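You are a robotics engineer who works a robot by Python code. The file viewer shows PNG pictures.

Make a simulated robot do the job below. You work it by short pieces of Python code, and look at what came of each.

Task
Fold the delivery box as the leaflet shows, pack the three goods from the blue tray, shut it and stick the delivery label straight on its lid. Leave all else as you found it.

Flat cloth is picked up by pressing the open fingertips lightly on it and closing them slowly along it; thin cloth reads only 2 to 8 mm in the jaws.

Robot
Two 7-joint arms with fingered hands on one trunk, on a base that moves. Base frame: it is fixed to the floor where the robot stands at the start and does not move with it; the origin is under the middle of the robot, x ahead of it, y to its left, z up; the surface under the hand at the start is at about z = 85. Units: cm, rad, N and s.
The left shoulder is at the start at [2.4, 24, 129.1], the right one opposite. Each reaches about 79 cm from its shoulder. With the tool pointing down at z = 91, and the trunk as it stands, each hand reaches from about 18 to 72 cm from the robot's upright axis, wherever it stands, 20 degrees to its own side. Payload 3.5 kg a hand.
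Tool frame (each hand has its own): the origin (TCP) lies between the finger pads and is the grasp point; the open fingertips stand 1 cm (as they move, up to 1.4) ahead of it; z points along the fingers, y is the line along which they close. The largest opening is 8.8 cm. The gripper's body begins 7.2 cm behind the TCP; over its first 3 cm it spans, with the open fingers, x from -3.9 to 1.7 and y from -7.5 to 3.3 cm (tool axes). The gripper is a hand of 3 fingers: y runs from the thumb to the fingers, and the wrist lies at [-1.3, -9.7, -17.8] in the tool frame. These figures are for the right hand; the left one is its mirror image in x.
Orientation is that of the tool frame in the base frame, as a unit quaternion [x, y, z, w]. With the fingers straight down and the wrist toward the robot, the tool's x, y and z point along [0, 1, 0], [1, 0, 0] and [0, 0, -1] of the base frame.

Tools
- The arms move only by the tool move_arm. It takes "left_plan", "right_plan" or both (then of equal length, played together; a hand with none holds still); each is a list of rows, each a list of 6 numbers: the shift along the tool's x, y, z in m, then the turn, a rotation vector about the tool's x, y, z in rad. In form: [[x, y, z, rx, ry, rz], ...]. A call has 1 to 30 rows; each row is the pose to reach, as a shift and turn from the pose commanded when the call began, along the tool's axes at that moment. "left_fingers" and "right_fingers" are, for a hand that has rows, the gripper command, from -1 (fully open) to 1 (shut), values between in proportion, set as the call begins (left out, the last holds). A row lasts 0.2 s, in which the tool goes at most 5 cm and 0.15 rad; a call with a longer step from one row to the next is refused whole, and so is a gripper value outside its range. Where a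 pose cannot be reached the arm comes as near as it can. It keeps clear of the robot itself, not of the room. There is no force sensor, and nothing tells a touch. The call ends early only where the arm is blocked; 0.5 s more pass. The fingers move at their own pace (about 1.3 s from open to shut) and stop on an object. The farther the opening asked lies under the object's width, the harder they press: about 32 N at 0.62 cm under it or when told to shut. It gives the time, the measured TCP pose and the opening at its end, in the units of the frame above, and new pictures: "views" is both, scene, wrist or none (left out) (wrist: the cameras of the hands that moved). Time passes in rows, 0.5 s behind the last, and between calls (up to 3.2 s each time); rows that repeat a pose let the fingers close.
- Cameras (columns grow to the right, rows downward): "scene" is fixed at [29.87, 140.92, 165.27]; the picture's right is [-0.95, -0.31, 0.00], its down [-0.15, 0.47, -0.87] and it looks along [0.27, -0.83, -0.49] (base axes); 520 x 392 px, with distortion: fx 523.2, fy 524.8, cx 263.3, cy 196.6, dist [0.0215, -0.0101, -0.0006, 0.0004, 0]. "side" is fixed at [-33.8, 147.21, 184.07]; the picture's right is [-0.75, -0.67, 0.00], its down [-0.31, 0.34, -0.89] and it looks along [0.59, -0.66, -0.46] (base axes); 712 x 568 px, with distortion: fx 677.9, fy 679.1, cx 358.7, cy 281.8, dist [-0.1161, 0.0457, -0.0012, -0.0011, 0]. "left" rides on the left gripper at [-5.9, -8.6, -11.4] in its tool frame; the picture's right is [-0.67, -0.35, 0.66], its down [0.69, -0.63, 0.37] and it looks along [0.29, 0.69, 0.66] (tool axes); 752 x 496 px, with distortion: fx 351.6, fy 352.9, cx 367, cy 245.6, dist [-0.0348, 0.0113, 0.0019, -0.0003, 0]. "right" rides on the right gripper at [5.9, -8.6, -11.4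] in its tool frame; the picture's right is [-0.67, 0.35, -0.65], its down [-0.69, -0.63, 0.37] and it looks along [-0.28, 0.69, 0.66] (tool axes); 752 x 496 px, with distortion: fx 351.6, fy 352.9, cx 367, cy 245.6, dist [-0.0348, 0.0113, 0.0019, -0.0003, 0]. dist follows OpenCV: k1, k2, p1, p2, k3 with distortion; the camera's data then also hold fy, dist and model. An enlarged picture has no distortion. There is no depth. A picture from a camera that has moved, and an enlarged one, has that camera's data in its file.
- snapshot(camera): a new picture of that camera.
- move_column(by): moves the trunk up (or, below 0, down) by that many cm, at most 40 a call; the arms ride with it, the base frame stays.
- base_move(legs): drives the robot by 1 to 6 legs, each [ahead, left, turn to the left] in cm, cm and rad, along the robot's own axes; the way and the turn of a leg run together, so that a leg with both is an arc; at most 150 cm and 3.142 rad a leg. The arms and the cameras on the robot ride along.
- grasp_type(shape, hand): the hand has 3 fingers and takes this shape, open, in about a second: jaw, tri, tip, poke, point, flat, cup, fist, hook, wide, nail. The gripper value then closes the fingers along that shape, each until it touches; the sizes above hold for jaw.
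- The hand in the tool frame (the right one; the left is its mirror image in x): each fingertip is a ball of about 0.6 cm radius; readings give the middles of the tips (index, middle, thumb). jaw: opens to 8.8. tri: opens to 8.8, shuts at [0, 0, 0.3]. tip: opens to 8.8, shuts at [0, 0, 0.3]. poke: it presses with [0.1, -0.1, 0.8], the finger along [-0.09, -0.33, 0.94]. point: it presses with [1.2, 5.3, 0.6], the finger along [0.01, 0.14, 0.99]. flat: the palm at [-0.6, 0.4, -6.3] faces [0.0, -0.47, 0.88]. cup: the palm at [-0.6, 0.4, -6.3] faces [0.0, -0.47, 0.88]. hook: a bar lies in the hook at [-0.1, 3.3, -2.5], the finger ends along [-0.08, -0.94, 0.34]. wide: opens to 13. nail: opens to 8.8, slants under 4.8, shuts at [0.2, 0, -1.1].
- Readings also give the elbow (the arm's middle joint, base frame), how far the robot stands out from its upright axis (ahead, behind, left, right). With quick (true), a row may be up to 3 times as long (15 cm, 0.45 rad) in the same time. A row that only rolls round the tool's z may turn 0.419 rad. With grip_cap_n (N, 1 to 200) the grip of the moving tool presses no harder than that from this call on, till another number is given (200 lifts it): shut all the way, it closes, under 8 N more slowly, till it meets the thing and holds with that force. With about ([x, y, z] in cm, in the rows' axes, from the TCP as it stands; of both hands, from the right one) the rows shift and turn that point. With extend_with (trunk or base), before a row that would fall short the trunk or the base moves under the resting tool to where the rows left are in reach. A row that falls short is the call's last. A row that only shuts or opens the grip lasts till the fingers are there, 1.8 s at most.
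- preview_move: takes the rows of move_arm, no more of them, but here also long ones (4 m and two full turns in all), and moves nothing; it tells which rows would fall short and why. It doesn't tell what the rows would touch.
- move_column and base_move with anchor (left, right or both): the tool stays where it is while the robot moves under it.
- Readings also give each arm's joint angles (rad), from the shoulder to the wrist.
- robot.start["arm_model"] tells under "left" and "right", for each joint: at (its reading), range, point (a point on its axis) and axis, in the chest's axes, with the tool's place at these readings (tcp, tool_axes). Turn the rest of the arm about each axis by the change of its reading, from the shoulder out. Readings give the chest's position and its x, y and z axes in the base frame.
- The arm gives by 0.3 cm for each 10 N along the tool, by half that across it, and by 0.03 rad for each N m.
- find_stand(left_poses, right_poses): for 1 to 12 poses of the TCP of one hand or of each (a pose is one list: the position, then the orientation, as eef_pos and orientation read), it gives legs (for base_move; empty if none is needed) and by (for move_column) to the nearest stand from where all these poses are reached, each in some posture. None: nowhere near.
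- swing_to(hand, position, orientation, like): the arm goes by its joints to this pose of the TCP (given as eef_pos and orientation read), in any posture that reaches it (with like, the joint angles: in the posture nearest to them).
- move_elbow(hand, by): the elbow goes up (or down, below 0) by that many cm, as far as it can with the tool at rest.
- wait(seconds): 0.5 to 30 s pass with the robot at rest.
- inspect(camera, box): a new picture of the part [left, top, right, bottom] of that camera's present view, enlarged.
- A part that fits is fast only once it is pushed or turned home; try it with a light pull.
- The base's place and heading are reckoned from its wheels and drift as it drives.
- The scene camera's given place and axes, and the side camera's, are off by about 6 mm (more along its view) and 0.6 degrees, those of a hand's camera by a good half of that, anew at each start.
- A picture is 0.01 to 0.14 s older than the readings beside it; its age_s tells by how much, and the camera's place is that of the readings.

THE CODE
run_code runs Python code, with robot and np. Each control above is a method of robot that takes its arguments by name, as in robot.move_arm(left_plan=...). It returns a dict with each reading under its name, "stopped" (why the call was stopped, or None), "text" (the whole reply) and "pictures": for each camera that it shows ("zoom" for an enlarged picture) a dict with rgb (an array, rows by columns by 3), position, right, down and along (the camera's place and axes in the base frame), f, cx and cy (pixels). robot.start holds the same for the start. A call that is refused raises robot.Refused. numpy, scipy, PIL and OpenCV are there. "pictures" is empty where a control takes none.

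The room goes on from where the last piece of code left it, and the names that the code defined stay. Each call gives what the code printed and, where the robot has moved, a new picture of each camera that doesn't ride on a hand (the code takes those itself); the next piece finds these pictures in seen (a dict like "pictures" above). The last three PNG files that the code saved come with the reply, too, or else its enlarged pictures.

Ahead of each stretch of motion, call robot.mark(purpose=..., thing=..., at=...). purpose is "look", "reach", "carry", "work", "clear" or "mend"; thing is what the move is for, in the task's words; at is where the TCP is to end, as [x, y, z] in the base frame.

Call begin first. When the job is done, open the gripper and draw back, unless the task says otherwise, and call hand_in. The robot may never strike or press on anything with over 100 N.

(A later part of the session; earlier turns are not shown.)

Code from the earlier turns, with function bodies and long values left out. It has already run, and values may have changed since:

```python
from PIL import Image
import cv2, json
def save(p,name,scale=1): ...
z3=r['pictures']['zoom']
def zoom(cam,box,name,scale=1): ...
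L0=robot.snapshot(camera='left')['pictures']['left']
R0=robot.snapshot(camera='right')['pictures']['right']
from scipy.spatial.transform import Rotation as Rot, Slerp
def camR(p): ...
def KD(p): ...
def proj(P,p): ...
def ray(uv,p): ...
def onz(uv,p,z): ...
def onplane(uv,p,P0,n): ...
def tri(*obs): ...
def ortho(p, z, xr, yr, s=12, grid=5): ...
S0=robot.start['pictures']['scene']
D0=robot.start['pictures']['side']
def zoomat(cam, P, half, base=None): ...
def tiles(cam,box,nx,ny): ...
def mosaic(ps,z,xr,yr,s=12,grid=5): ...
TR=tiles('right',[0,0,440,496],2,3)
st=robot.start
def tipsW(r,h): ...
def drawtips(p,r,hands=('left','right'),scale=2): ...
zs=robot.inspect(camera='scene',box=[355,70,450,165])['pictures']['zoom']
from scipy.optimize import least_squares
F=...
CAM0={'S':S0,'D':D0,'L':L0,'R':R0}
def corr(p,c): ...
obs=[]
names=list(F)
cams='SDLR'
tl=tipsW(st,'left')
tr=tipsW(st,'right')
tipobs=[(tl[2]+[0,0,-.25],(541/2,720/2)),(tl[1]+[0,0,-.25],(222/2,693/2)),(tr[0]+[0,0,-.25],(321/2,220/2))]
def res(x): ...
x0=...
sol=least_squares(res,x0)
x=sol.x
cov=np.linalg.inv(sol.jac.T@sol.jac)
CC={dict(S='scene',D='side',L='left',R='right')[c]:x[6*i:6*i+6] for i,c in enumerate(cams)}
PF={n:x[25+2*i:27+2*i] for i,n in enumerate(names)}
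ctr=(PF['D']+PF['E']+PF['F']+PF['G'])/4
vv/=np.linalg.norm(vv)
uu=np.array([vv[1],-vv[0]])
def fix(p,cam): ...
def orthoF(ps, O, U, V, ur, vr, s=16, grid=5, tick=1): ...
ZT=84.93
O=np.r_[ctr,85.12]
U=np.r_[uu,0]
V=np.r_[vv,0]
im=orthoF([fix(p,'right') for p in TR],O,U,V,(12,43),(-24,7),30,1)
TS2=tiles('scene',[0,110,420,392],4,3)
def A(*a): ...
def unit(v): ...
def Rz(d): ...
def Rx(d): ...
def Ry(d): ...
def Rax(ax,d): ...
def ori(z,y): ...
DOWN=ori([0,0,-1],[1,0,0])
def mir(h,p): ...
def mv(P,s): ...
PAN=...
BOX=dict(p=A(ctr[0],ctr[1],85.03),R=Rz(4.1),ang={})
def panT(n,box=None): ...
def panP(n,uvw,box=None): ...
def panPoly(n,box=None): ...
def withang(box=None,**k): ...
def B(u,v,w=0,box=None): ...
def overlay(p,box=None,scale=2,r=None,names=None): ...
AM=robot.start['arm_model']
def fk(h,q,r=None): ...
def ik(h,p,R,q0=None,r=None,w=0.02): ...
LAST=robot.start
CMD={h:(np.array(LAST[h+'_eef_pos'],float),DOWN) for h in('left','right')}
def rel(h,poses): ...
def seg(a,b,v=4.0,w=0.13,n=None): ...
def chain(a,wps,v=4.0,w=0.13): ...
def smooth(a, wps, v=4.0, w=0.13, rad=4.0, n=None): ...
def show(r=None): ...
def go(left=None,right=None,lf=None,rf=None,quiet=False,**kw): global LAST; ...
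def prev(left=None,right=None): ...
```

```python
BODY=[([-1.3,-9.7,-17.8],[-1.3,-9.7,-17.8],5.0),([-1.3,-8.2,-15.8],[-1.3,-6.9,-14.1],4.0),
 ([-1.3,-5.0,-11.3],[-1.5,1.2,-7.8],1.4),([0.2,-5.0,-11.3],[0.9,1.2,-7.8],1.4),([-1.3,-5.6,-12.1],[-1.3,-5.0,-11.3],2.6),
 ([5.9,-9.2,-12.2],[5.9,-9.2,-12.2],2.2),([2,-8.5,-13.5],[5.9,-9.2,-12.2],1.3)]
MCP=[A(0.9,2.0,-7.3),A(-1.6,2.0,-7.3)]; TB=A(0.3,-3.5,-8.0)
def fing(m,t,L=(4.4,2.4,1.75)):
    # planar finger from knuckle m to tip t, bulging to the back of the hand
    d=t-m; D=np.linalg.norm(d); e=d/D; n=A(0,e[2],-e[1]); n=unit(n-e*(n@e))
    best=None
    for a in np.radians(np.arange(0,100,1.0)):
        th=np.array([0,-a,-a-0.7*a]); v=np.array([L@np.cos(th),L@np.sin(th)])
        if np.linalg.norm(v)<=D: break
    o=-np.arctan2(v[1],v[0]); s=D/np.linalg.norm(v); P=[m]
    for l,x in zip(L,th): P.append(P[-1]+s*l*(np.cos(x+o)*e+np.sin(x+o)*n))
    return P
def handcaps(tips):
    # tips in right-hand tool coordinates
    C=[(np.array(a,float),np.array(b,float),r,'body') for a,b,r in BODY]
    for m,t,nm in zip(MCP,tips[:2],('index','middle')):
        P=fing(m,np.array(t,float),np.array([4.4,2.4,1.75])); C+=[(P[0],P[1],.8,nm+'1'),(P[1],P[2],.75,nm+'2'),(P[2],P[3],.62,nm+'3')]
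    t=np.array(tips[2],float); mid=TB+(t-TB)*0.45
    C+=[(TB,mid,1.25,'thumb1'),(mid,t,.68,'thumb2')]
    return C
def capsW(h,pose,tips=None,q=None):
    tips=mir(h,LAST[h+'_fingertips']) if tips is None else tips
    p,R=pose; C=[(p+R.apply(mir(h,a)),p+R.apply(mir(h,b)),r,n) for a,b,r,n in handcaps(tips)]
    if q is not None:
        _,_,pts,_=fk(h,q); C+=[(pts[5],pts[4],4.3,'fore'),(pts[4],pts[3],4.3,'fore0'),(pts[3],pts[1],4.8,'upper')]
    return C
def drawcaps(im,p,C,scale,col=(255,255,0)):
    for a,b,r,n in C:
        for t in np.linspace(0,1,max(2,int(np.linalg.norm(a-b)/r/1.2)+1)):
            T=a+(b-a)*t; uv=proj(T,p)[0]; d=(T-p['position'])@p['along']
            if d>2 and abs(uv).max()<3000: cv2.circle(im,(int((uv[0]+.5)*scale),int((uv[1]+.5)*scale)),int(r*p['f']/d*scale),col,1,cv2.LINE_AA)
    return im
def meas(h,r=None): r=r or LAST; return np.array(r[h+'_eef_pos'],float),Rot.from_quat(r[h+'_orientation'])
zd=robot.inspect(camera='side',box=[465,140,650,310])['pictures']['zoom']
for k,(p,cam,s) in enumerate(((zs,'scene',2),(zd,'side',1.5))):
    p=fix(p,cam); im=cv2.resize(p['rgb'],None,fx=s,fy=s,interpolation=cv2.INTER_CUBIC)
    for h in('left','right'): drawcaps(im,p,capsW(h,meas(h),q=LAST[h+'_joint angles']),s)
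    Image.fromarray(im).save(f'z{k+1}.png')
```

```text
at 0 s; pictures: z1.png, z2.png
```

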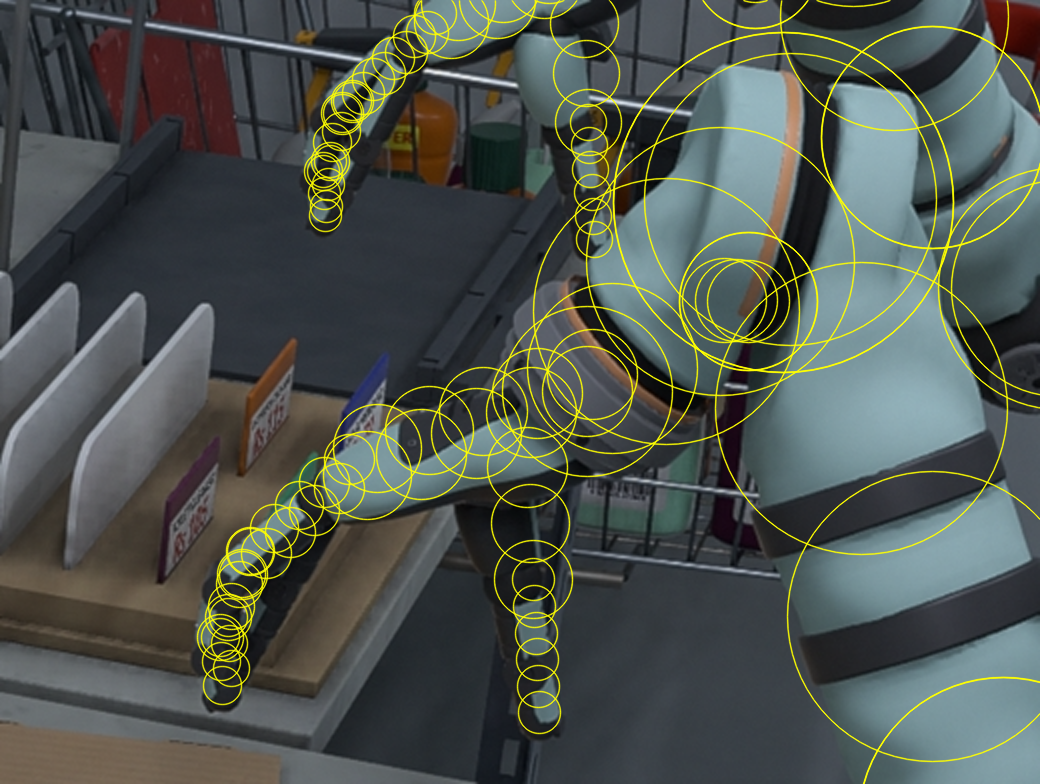

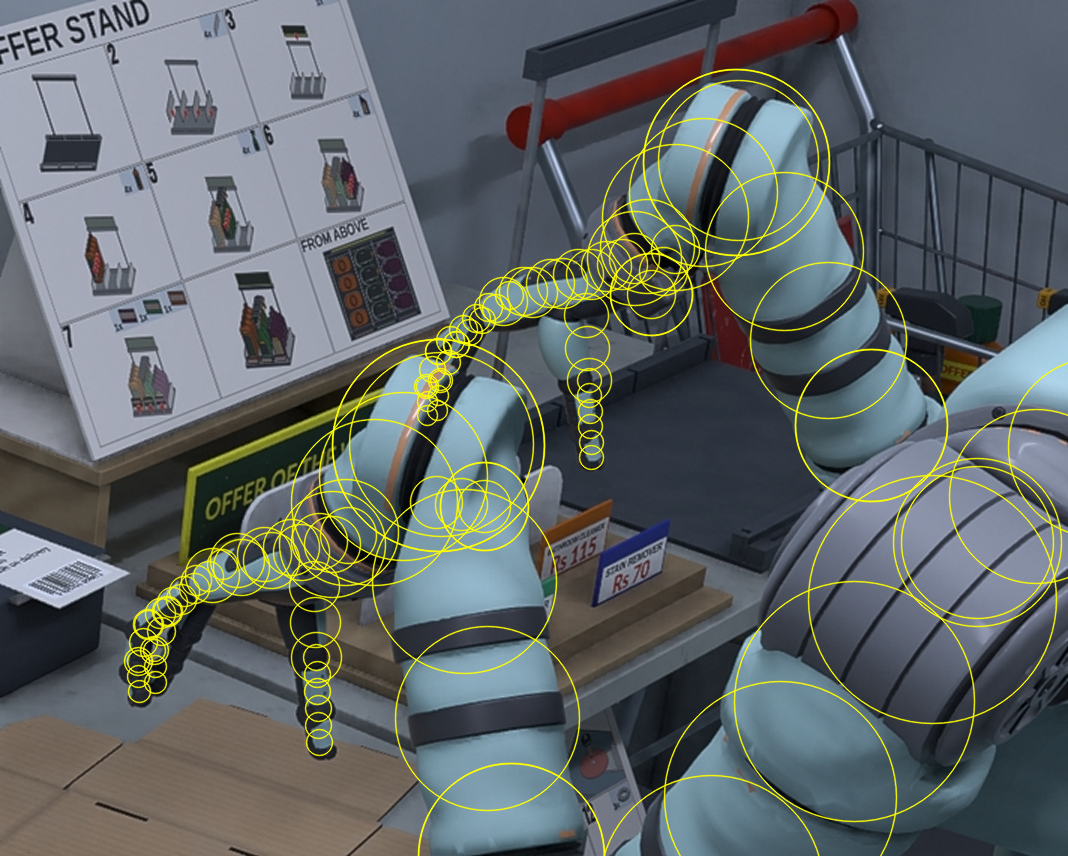

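```python
BODY=[([-1.3,-9.7,-17.8],[-1.3,-9.7,-17.8],5.0),([-1.3,-8.0,-15.5],[-1.3,-6.2,-13.1],3.8),
 ([-1.3,-4.3,-10.4],[-1.5,1.0,-7.5],1.3),([0.5,-4.3,-10.4],[1.0,1.0,-7.4],1.3),([-1.3,-5.4,-12.0],[-1.3,-5.0,-11.4],2.9),
 ([5.6,-8.8,-12.0],[5.6,-8.8,-12.0],2.2),([2,-7.5,-13],[5.6,-8.8,-12.0],1.3)]
MCP=[A(1.2,1.8,-7.1),A(-1.5,1.8,-7.1)]; TB=A(0.5,-2.9,-7.6)
robot.mark(purpose='reach',thing='front wall of the delivery box',at=[33,16,84])
r=robot.grasp_type(shape='flat',hand='left'); LAST=r; show()
a=zoom('scene',[345,70,450,165],'z1.png',2); b=zoom('side',[455,190,580,310],'z2.png',1.5)
p=robot.snapshot(camera='left')['pictures']['left']; save(p,'z3.png',1.3)
```

```text
left [ 39.4    9.56 105.96] err [-0.02 -0.01 -0.03] rot [0.16 0.   0.  ] w 0.0 elb [14.43, 20.08, 101.55] q [ 0.36 -0.06 -0.36  2.25  0.83 -2.6   1.39] 
   tips [[-0.88, 7.91, -1.76], [0.85, 8.45, -1.2], [-4.14, 4.18, -3.75]]
right [ 41.05 -22.45 111.18] err [ 0.   -0.02  0.03] rot [0.16 0.16 0.  ] w 8.73 elb [18.46, -36.22, 106.37] q [ 0.48  0.47 -0.09  2.33  1.64 -2.76  1.73] 
   tips [[0.47, 4.96, 0.23], [-0.9, 5.08, 0.32], [0.06, -5.0, 0.15]]
t 0.9 stopped None chest [-2.05, -0.07, 129.04] base [0.42, -0.09, -0.0]
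at 1 s; pictures: scene, side, z1.png, z2.png, z3.png
```

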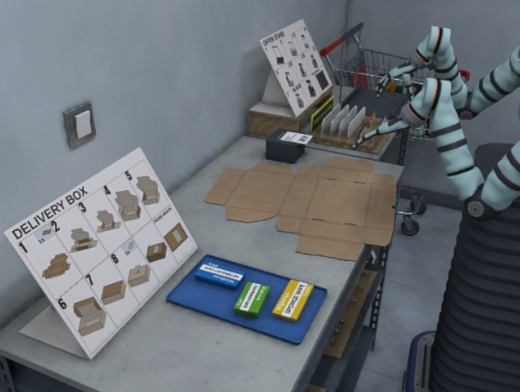

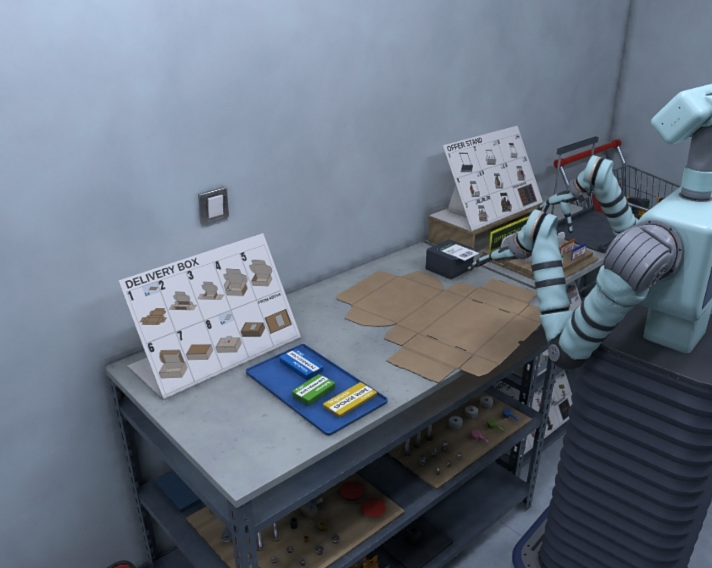

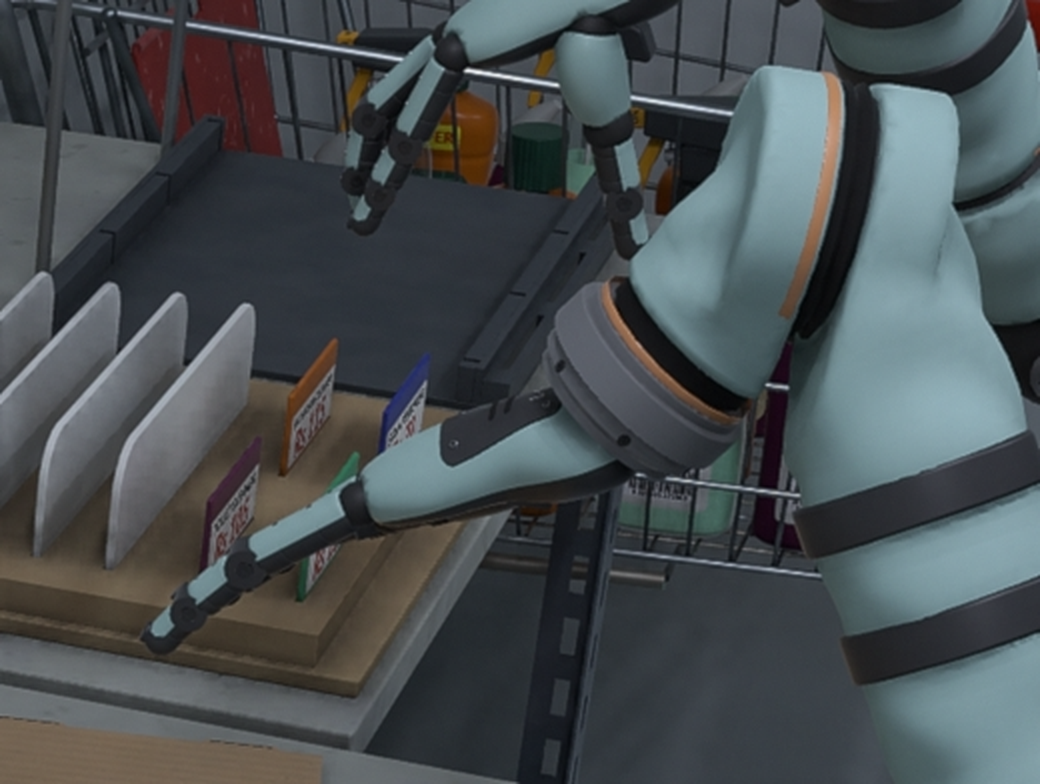

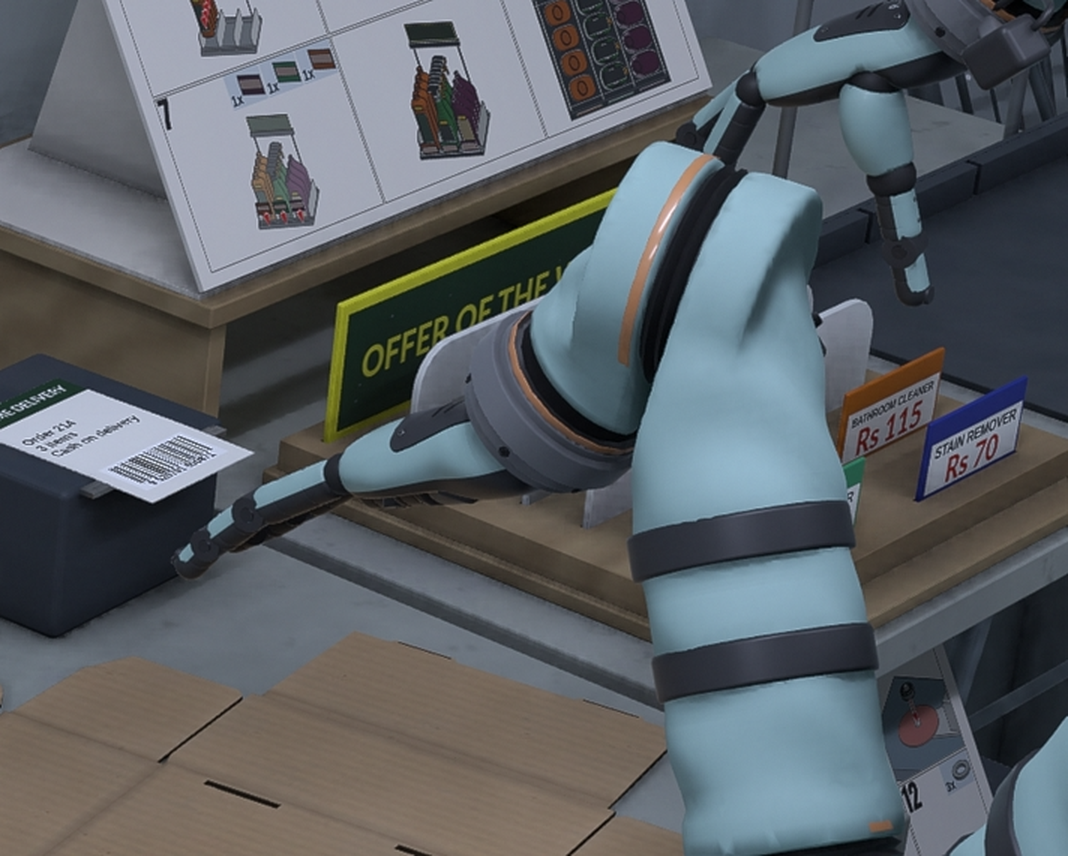

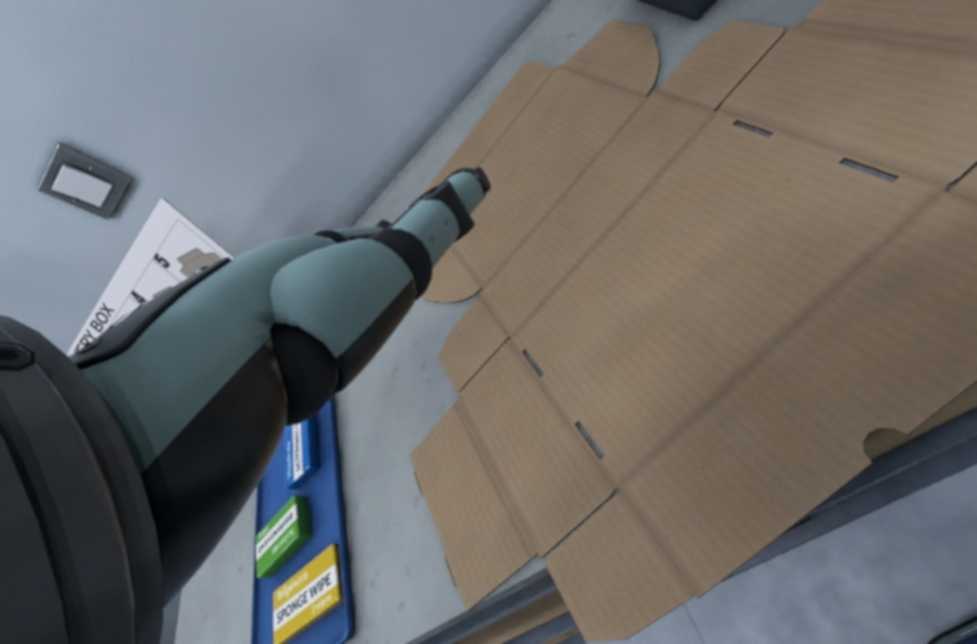

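```python
FLAT=mir('left',LAST['left_fingertips'])   # right-hand coordinates
FD=unit([0,0.75,0.66]); FN=A(0,-FD[2],FD[1])
def dirv(yaw,pitch): y,p=np.radians([yaw,pitch]); return A(np.cos(p)*np.cos(y),np.cos(p)*np.sin(y),-np.sin(p))
def spatR(f,n):
    f=unit(f); n=np.array(n,float); n=unit(n-f*(n@f))
    W=np.c_[f,n,np.cross(f,n)]; T=np.c_[FD,FN,np.cross(FD,FN)]; return Rot.from_matrix(W@T.T)
def spat(h,tip,yaw,pitch,roll=0,k=1):
    f=dirv(yaw,pitch); n=Rax(f,roll).apply(unit(A(0,0,-1)-f*(-f[2]))) ; R=spatR(f,n)
    return np.array(tip,float)-R.apply(mir(h,FLAT[k])),R
def ptpoly(Q,P):
    # distance of 2D points Q to polygon P (0 inside)
    d=np.full(len(Q),1e9); ins=np.zeros(len(Q),bool)
    for i in range(len(P)):
        a,b=P[i],P[(i+1)%len(P)]; e=b-a; t=np.clip((Q-a)@e/(e@e),0,1); d=np.minimum(d,np.linalg.norm(Q-a-t[:,None]*e,axis=1))
        if a[1]!=b[1]: ins^=((a[1]>Q[:,1])!=(b[1]>Q[:,1]))&(Q[:,0]<a[0]+(Q[:,1]-a[1])*e[0]/e[1])
    d[ins]=0; return d
def pts(C):
    X=[];r=[];N=[]
    for a,b,rr,n in C:
        k=max(2,int(np.linalg.norm(a-b)/(0.5*rr))+1); X.append(np.linspace(a,b,k)); r+=[rr]*k; N+=[n]*k
    return np.vstack(X),np.array(r),np.array(N)
TE=A(38.37,0,0); TR_=Rz(-6.1)
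def Tb(a,b,z): return TE+TR_.apply([a,b,0])+A(0,0,z)
OBST={'table':(Tb(31,57,ZT-4),TR_,A(31,86,4)),'printer':(A(76.7,-24.2,ZT+3.5),TR_,A(5.5,5.6,3.5)),
      'tray':(A(63.6,51.6,ZT+0.7),TR_,A(16.6,9.8,0.7)),'leaflet':(A(93,58,ZT+14),TR_,A(9,21.5,14))}
def clear(C,box=None,other=None,lim=1.5,skip=()):
    X,r,N=pts(C); out={}
    for n in PAN:
        if n in skip: continue
        p,R=panT(n,box); Q=R.inv().apply(X-p); d=np.hypot(ptpoly(Q[:,:2],np.array(PAN[n][3],float)),Q[:,2])-r-0.08
        i=d.argmin(); out[n]=(d[i],N[i])
    for n,(c,R,hf) in OBST.items():
        if n in skip: continue
        Q=abs(R.inv().apply(X-c))-hf; d=np.linalg.norm(np.maximum(Q,0),axis=1)+np.minimum(Q.max(1),0)-r; i=d.argmin(); out[n]=(d[i],N[i])
    if other is not None:
        Y,s,M=pts(other); D=np.linalg.norm(X[:,None]-Y[None],axis=2)-r[:,None]-s[None]; i,j=np.unravel_index(D.argmin(),D.shape); out['hand']=(D[i,j],N[i]+'/'+M[j])
    return ' '.join(f'{k}:{v[0]:.1f}({v[1]})' for k,v in out.items() if v[0]<(lim if k!='hand' else 4))
def check(h,path,tips=None,boxes=None,other=None,otips=None,step=1,lim=1.5,arm=True,q0=None,skip=()):
    q=q0; oh='left' if h=='right' else 'right'; qo=None
    for i in sorted(set(list(range(0,len(path),step))+[len(path)-1])):
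        e=0
        if arm: q,e=ik(h,*path[i],q)
        o=None
        if other is not None:
            op=other[min(i,len(other)-1)]
            if arm: qo,_=ik(oh,*op,qo)
            o=capsW(oh,op,otips,qo)
        b=boxes[i] if isinstance(boxes,list) else boxes
        print(i,path[i][0].round(1),('IK%.1f '%e if e>0.2 else '')+clear(capsW(h,path[i],tips,q if arm else None),b,o,lim,skip))
    if arm: print('q',q)
    return q
def jawtips(w):
    return A([0.5,w/2+0.58,0.35],[-0.9,w/2+0.62,0.38],[0,-w/2-0.62,0.25])
HOLD_R=Rz(4.1)*DOWN
hold=B(0.5,-3,0); 
pR=smooth(CMD['right'],[(A(hold[0]-2,hold[1]-3,96),HOLD_R),(A(hold[0],hold[1],91),HOLD_R),(A(hold[0],hold[1],87.2),HOLD_R)],v=3.2)
YW=-41
pL=smooth(CMD['left'],[spat('left',B(-17,18,9),YW,26),spat('left',B(-19,15.5,1),YW,20),spat('left',B(-17.8,13.6,-1.6),YW,20),spat('left',B(-14.2,10,-2.9),YW,20)],v=3.0,rad=2)
print(len(pR),len(pL))
check('left',pL,FLAT,other=pR,otips=jawtips(4.8)); check('right',pR,jawtips(4.8),step=3)
prev(pL,pR)
```

```text
12 15
0 [ 37.9  11.2 104.1] 
1 [ 36.5  12.7 102.4] 
2 [ 34.9  14.4 100.5] 
3 [33.4 16.  98.6] 
4 [32.  17.5 96.9] 
5 [30.4 19.2 95. ] 
6 [28.9 20.9 93. ] 
7 [27.6 22.2 91.3] 
8 [26.6 22.4 88.9] 
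9 [26.2 21.5 86.2] 
10 [25.8 20.7 83.9] 
11 [25.8 19.6 81.4] 
12 [26.9 18.2 79.5] front:1.2(middle3) feL:1.3(middle3)
13 [28.5 16.7 78.6] front:1.0(middle2) feL:1.1(middle2)
14 [30.6 14.9 77.9] front:0.4(index2) feL:0.7(middle1)
q [-0.16  0.64 -0.67  1.74  0.78 -0.22 -0.32]
0 [ 42.2 -20.2 109.3] 
3 [ 45.4 -13.9 104. ] 
6 [48.6 -7.7 98.8] 
9 [51.6 -2.3 92.5] 
11 [52.4 -1.2 87.2] floor:1.1(middle3) table:1.3(middle3)
q [ 0.71  0.16 -0.82  1.25  0.5  -1.36  1.3 ]
every row is in reach
left fingertips at the last pose, as now bent (base frame): [[34.9, 9.9, 82.6], [36.7, 10.7, 82.2], [29.6, 10.1, 83.0]]
right fingertips at the last pose, as now bent (base frame): [[57.1, -0.3, 87.2], [57.3, -1.7, 87.1], [47.3, -1.5, 87.2]]
at 1 s; pictures: scene, side
```

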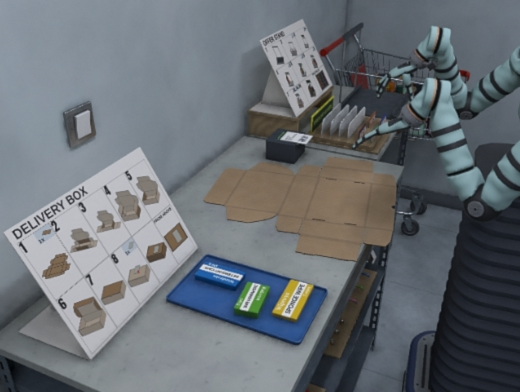

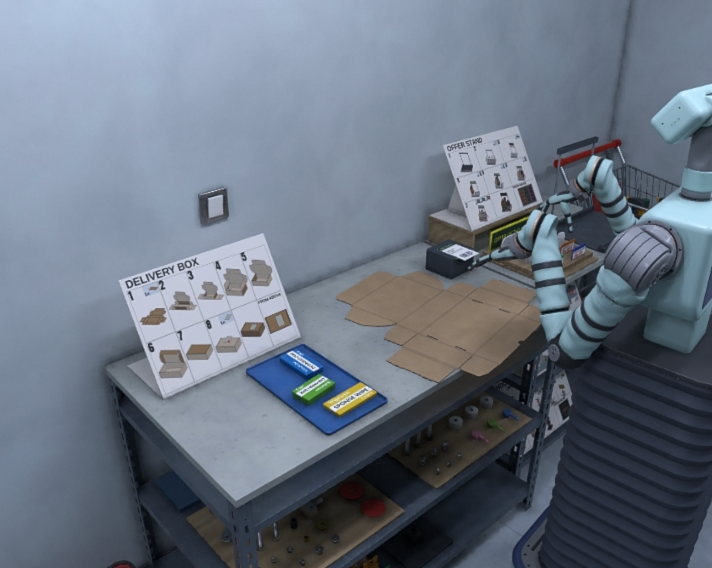

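```python
robot.mark(purpose='reach',thing='floor panel (right hand) and front wall (left hand) of the delivery box',at=[float(v) for v in pL[-1][0]])
r=go(pL,pR,rf=1-2*4.8/8.8)
def look(P,half=14,cams=('scene','side'),ov=True,box=None,names=None):
    out={}
    for k,c in enumerate(cams):
        base=fix({'scene':S0,'side':D0}[c],c) if c in('scene','side') else None
        if c in('scene','side'): p=fix(zoomat(c,P,half,base),c)
        else: p=fix(robot.snapshot(camera=c)['pictures'][c],c)
        s={'scene':2,'side':1.5}.get(c,1.4); out[c]=p
        im=overlay(p,box,s,LAST,names) if ov else cv2.resize(p['rgb'],None,fx=s,fy=s,interpolation=cv2.INTER_CUBIC)
        Image.fromarray(im).save(f'z{k+1}.png')
    return out
V_=look(B(-5,3,3),16,('scene','right','left'))
```

```text
left [30.63 14.9  77.81] err [ 0.03 -0.   -0.13] rot [-0.01  0.21 -0.12] w 0.0 elb [-0.83, 41.22, 104.22] q [-0.13  0.67 -0.72  1.74  0.62 -0.2  -0.12] 
   tips [[-0.88, 7.91, -1.76], [0.95, 8.87, -1.71], [-3.37, 4.83, -3.92]]
right [52.25 -1.14 87.25] err [-0.11  0.11  0.05] rot [-0.08 -0.08 -0.05] w 4.65 elb [22.89, -24.16, 106.78] q [ 0.69  0.16 -0.79  1.26  0.49 -1.38  1.29] 
   tips [[0.49, 3.01, 0.34], [-0.94, 3.0, 0.33], [-0.08, -2.98, 0.22]]
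t 5.0 stopped None chest [-2.15, 0.24, 129.07] base [0.42, -0.09, -0.0]
at 5 s; pictures: scene, side, z1.png, z2.png, z3.png
```

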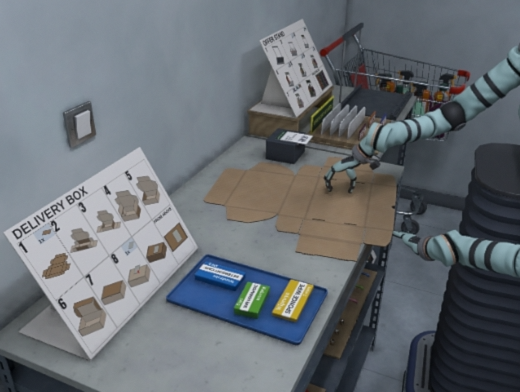

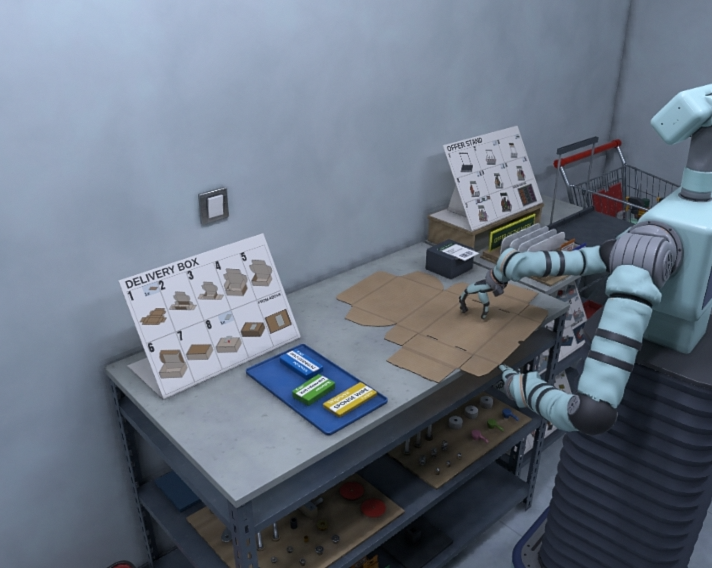

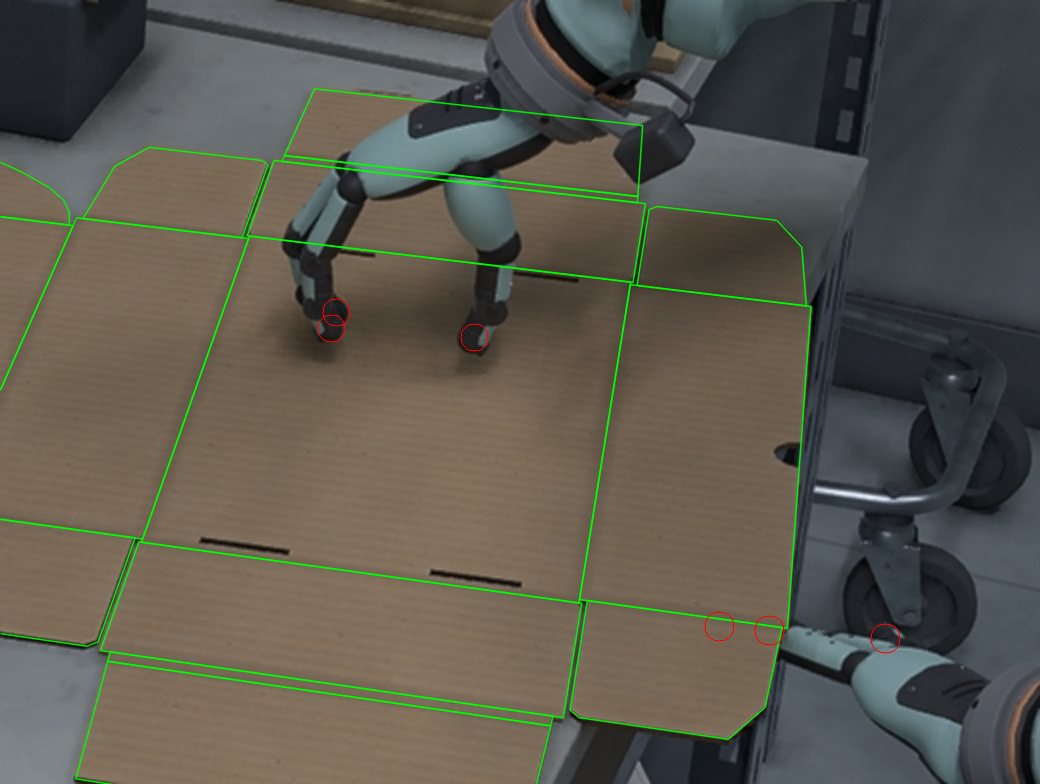

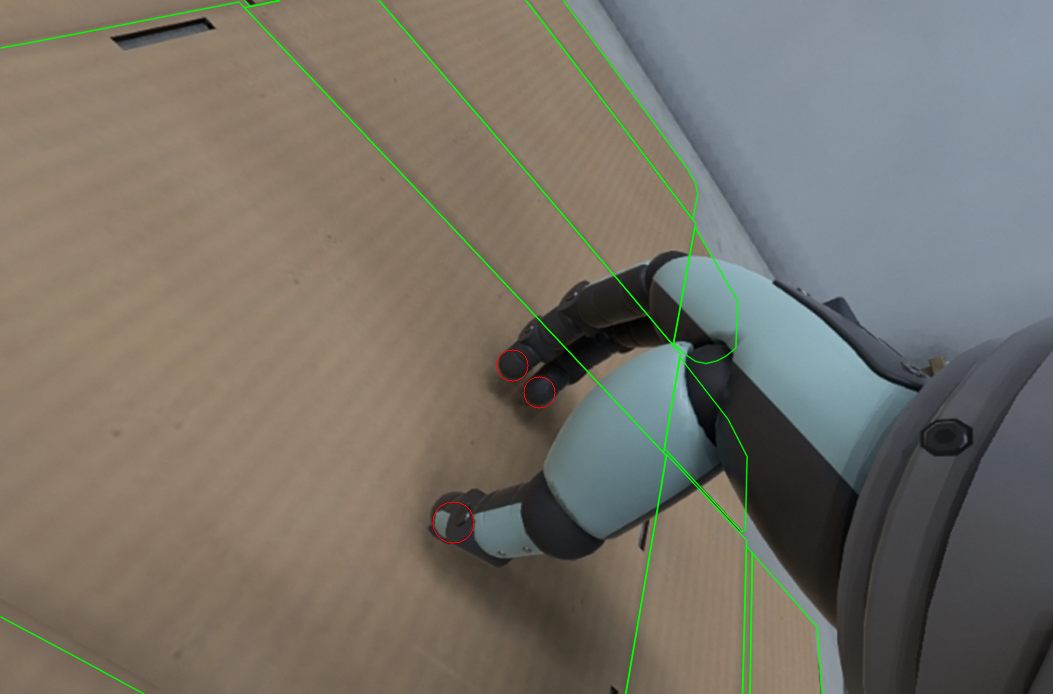

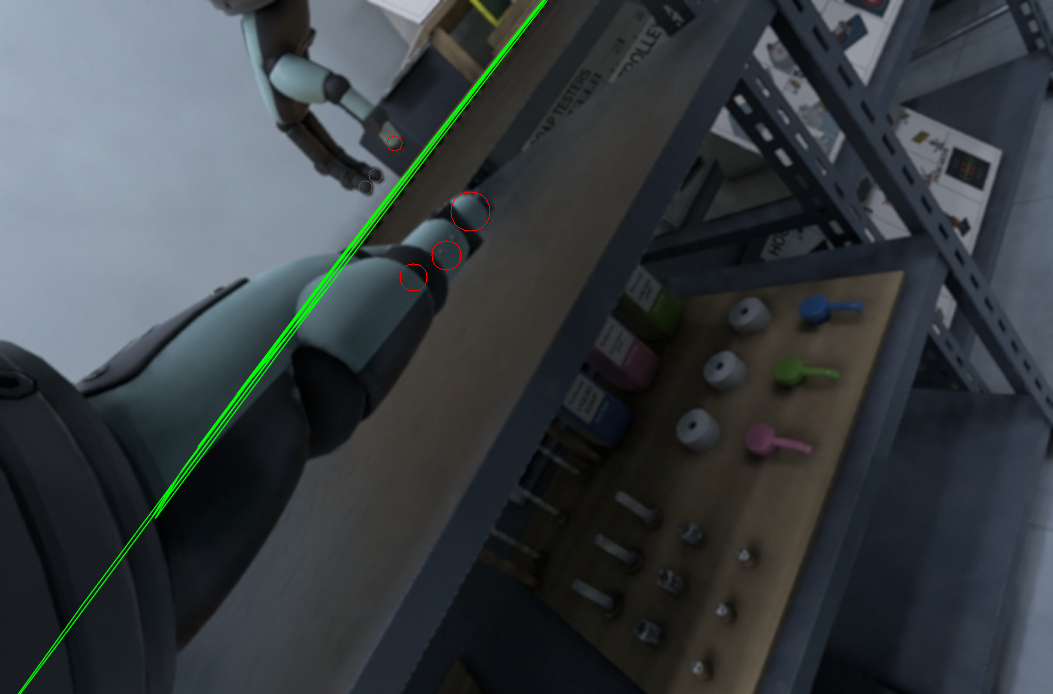

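```python
FLAT=mir('left',LAST['left_fingertips'])
FD=unit([0,0.79,0.61]); FN=A(0,-FD[2],FD[1])
p,R=CMD['right']
robot.mark(purpose='work',thing='floor panel of the delivery box: hold it down',at=[float(p[0]),float(p[1]),85.75])
r=go(right=[(A(p[0],p[1],z),R) for z in (86.5,86.0,85.75)])
print(tipsW(r,'right'))
```

```text
left [30.61 14.97 77.87] err [ 0.01  0.07 -0.07] rot [-0.01  0.21 -0.12] w 0.0 elb [-0.65, 41.33, 104.13] q [-0.13  0.67 -0.72  1.74  0.62 -0.2  -0.12] 
   tips [[-0.88, 7.91, -1.76], [0.95, 8.87, -1.71], [-3.37, 4.83, -3.92]]
right [52.28 -1.11 86.2 ] err [-0.08  0.14  0.45] rot [ 0.17 -0.32  0.03] w 4.64 elb [22.61, -24.04, 106.62] q [ 0.69  0.15 -0.81  1.22  0.46 -1.32  1.28] 
   tips [[0.49, 3.01, 0.34], [-0.92, 2.9, 0.21], [-0.08, -2.98, 0.22]]
t 5.9 stopped None chest [-2.45, 0.04, 129.11] base [0.42, -0.09, -0.0]
[[55.25 -0.4  85.88]
 [55.24 -1.82 86.  ]
 [49.31 -1.4  85.96]]
at 6 s; pictures: scene, side
```

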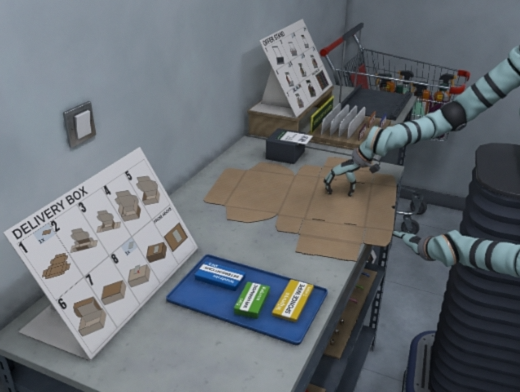

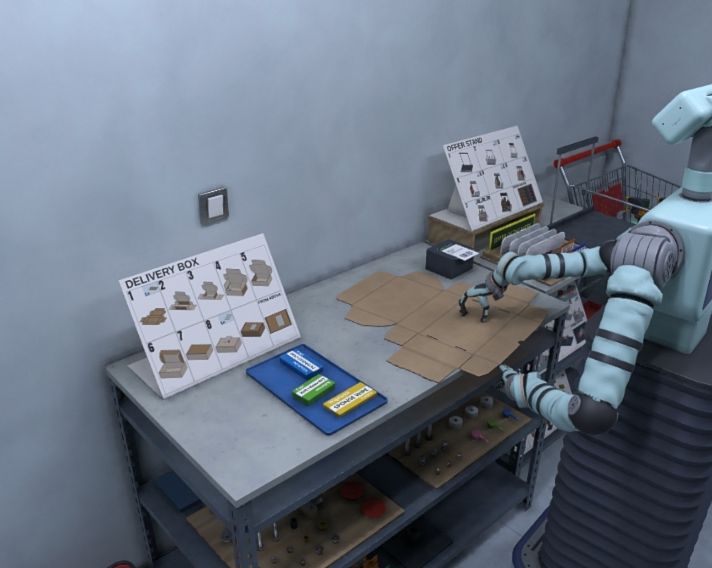

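```python
def ftip(th,r=5.8,v=10,off=0.85): return panP('front',[-8.55-r,v,-off],withang(front=th))
ths=[-5,10,25,40,55,70,85,98,108,115]
pL=[spat('left',ftip(t),YW,20) for t in ths]
check('left',pL,FLAT,boxes=[withang(front=max(0,t)) for t in ths],other=[CMD['right']],otips=LAST['right_fingertips'],lim=0.8)
print(clear(capsW('right',meas('right')),withang(front=118)))
robot.mark(purpose='work',thing='front wall of the delivery box: fold it up',at=[float(v) for v in pL[-1][0]])
r=go(pL)
V_=look(B(-5,3,3),16,('scene','right','left'),box=withang(front=115))
```

```text
0 [30.1 15.1 79.4] front:-0.6(middle2) feL:-0.2(middle2)
1 [29.9 15.1 80.9] front:-0.7(middle2) feL:0.1(middle2)
2 [30.2 15.2 82.4] front:-0.1(middle2) feL:0.4(middle2)
3 [30.8 15.2 83.8] front:0.2(middle3)
4 [31.8 15.3 85. ] front:0.2(middle3)
5 [33.  15.4 85.9] front:0.1(middle3)
6 [34.4 15.5 86.4] front:0.1(middle3)
7 [35.8 15.6 86.6] front:0.1(middle3)
8 [36.8 15.6 86.5] front:0.1(middle3)
9 [37.5 15.7 86.3] front:0.1(middle3)
q [ 0.03  0.72 -0.6   1.91  0.8  -0.61  0.08]
floor:0.1(index3) front:1.0(thumb1) table:0.3(index3)
left [37.38 15.69 86.55] err [-0.09  0.01  0.23] rot [ 0.07 -0.17 -0.2 ] w 0.0 elb [3.78, 42.81, 105.16] q [ 0.01  0.71 -0.57  1.93  0.81 -0.63  0.07] 
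   tips [[-0.88, 7.91, -1.76], [0.93, 9.13, -1.78], [-3.37, 4.83, -3.92]]
right [52.37 -1.13 86.17] err [0.01 0.12 0.42] rot [ 0.17 -0.32  0.03] w 3.55 elb [22.75, -23.99, 106.7] q [ 0.69  0.15 -0.81  1.22  0.46 -1.32  1.28] 
   tips [[0.58, 1.85, 0.19], [-0.92, 2.79, 0.2], [0.03, -1.47, 0.16]]
t 8.4 stopped None chest [-2.28, 0.14, 128.95] base [0.42, -0.09, -0.0]
at 9 s; pictures: scene, side, z1.png, z2.png, z3.png
```

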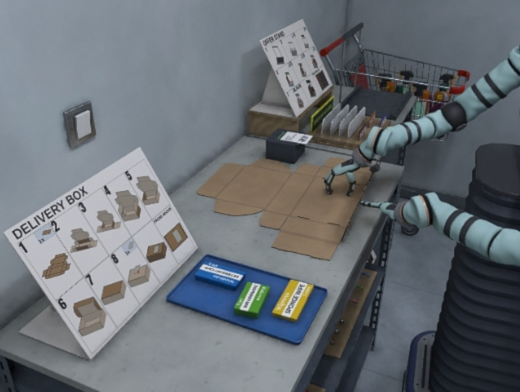

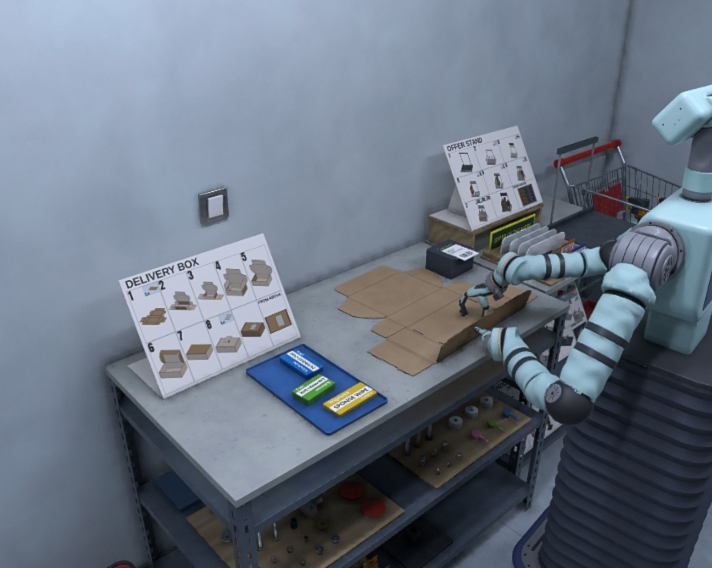

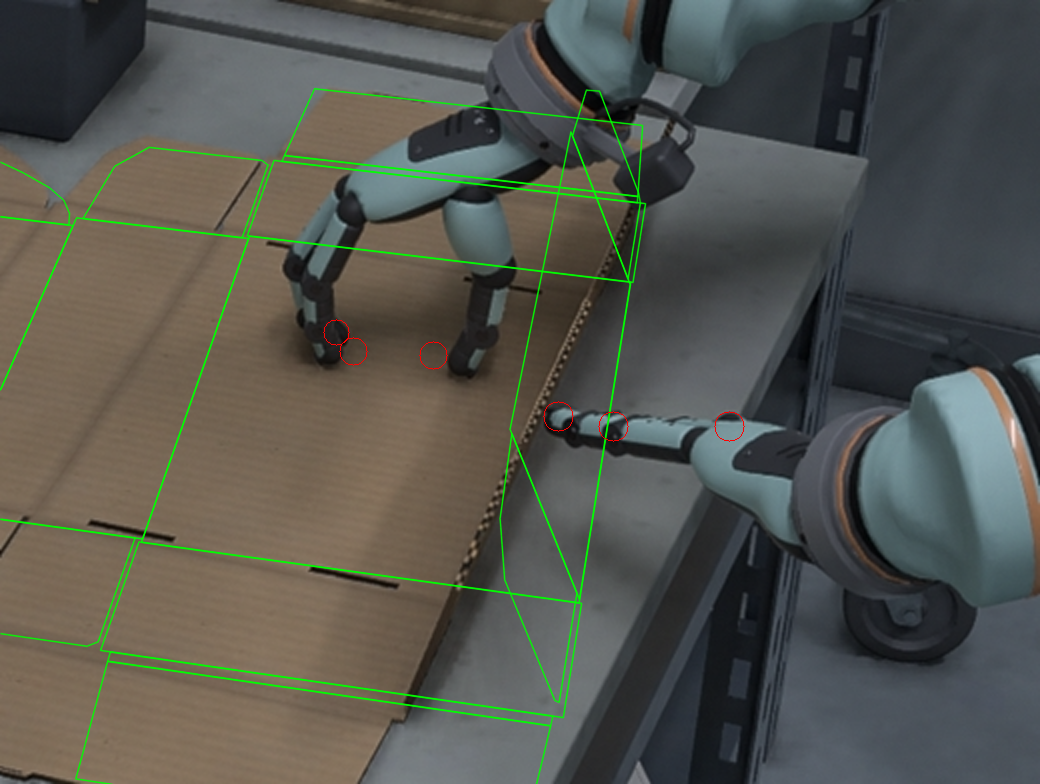

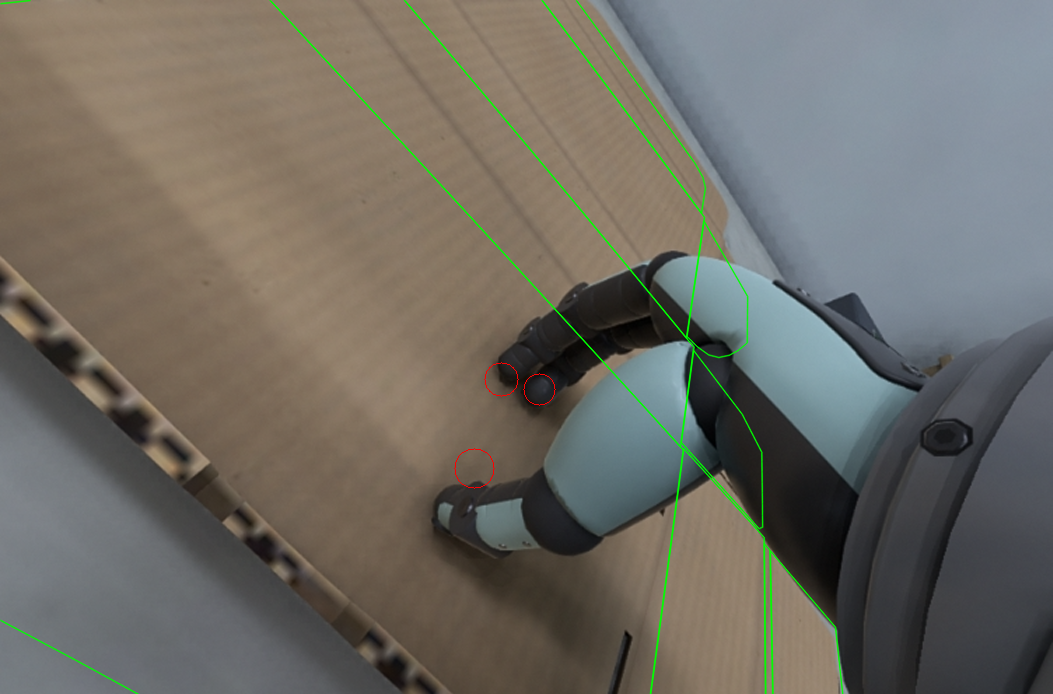

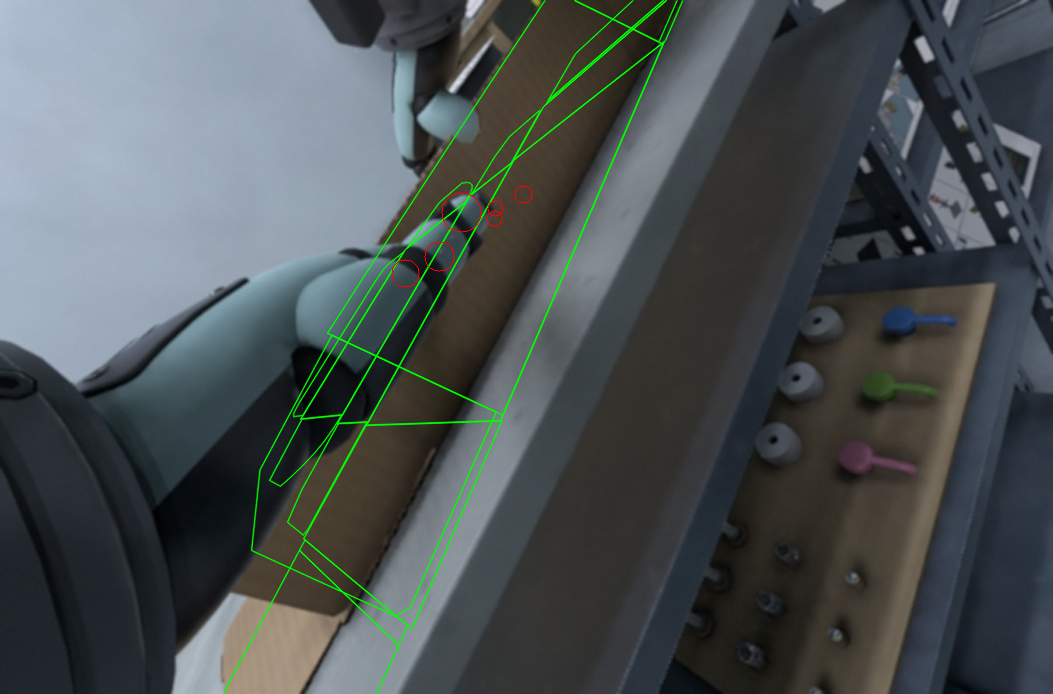

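```python
r=robot.snapshot(camera='right'); print([k for k in r]); print(r['text'])
TS=[fix(p,'scene') for p in tiles('scene',[170,110,420,290],3,2)]
Image.fromarray(orthoF(TS,[0,0,85.15],[1,0,0],[0,1,0],(35,100),(-35,35),16,5)).save('z1.png')
a=zoom('side',[400,260,540,380],'z2.png',1.5)
b=zoom('right',[280,220,480,430],'z3.png',1.3)
```

```text
['stopped', 'text', 'taken', 'pictures']
taken
at 9 s; pictures: z1.png, z2.png, z3.png
```

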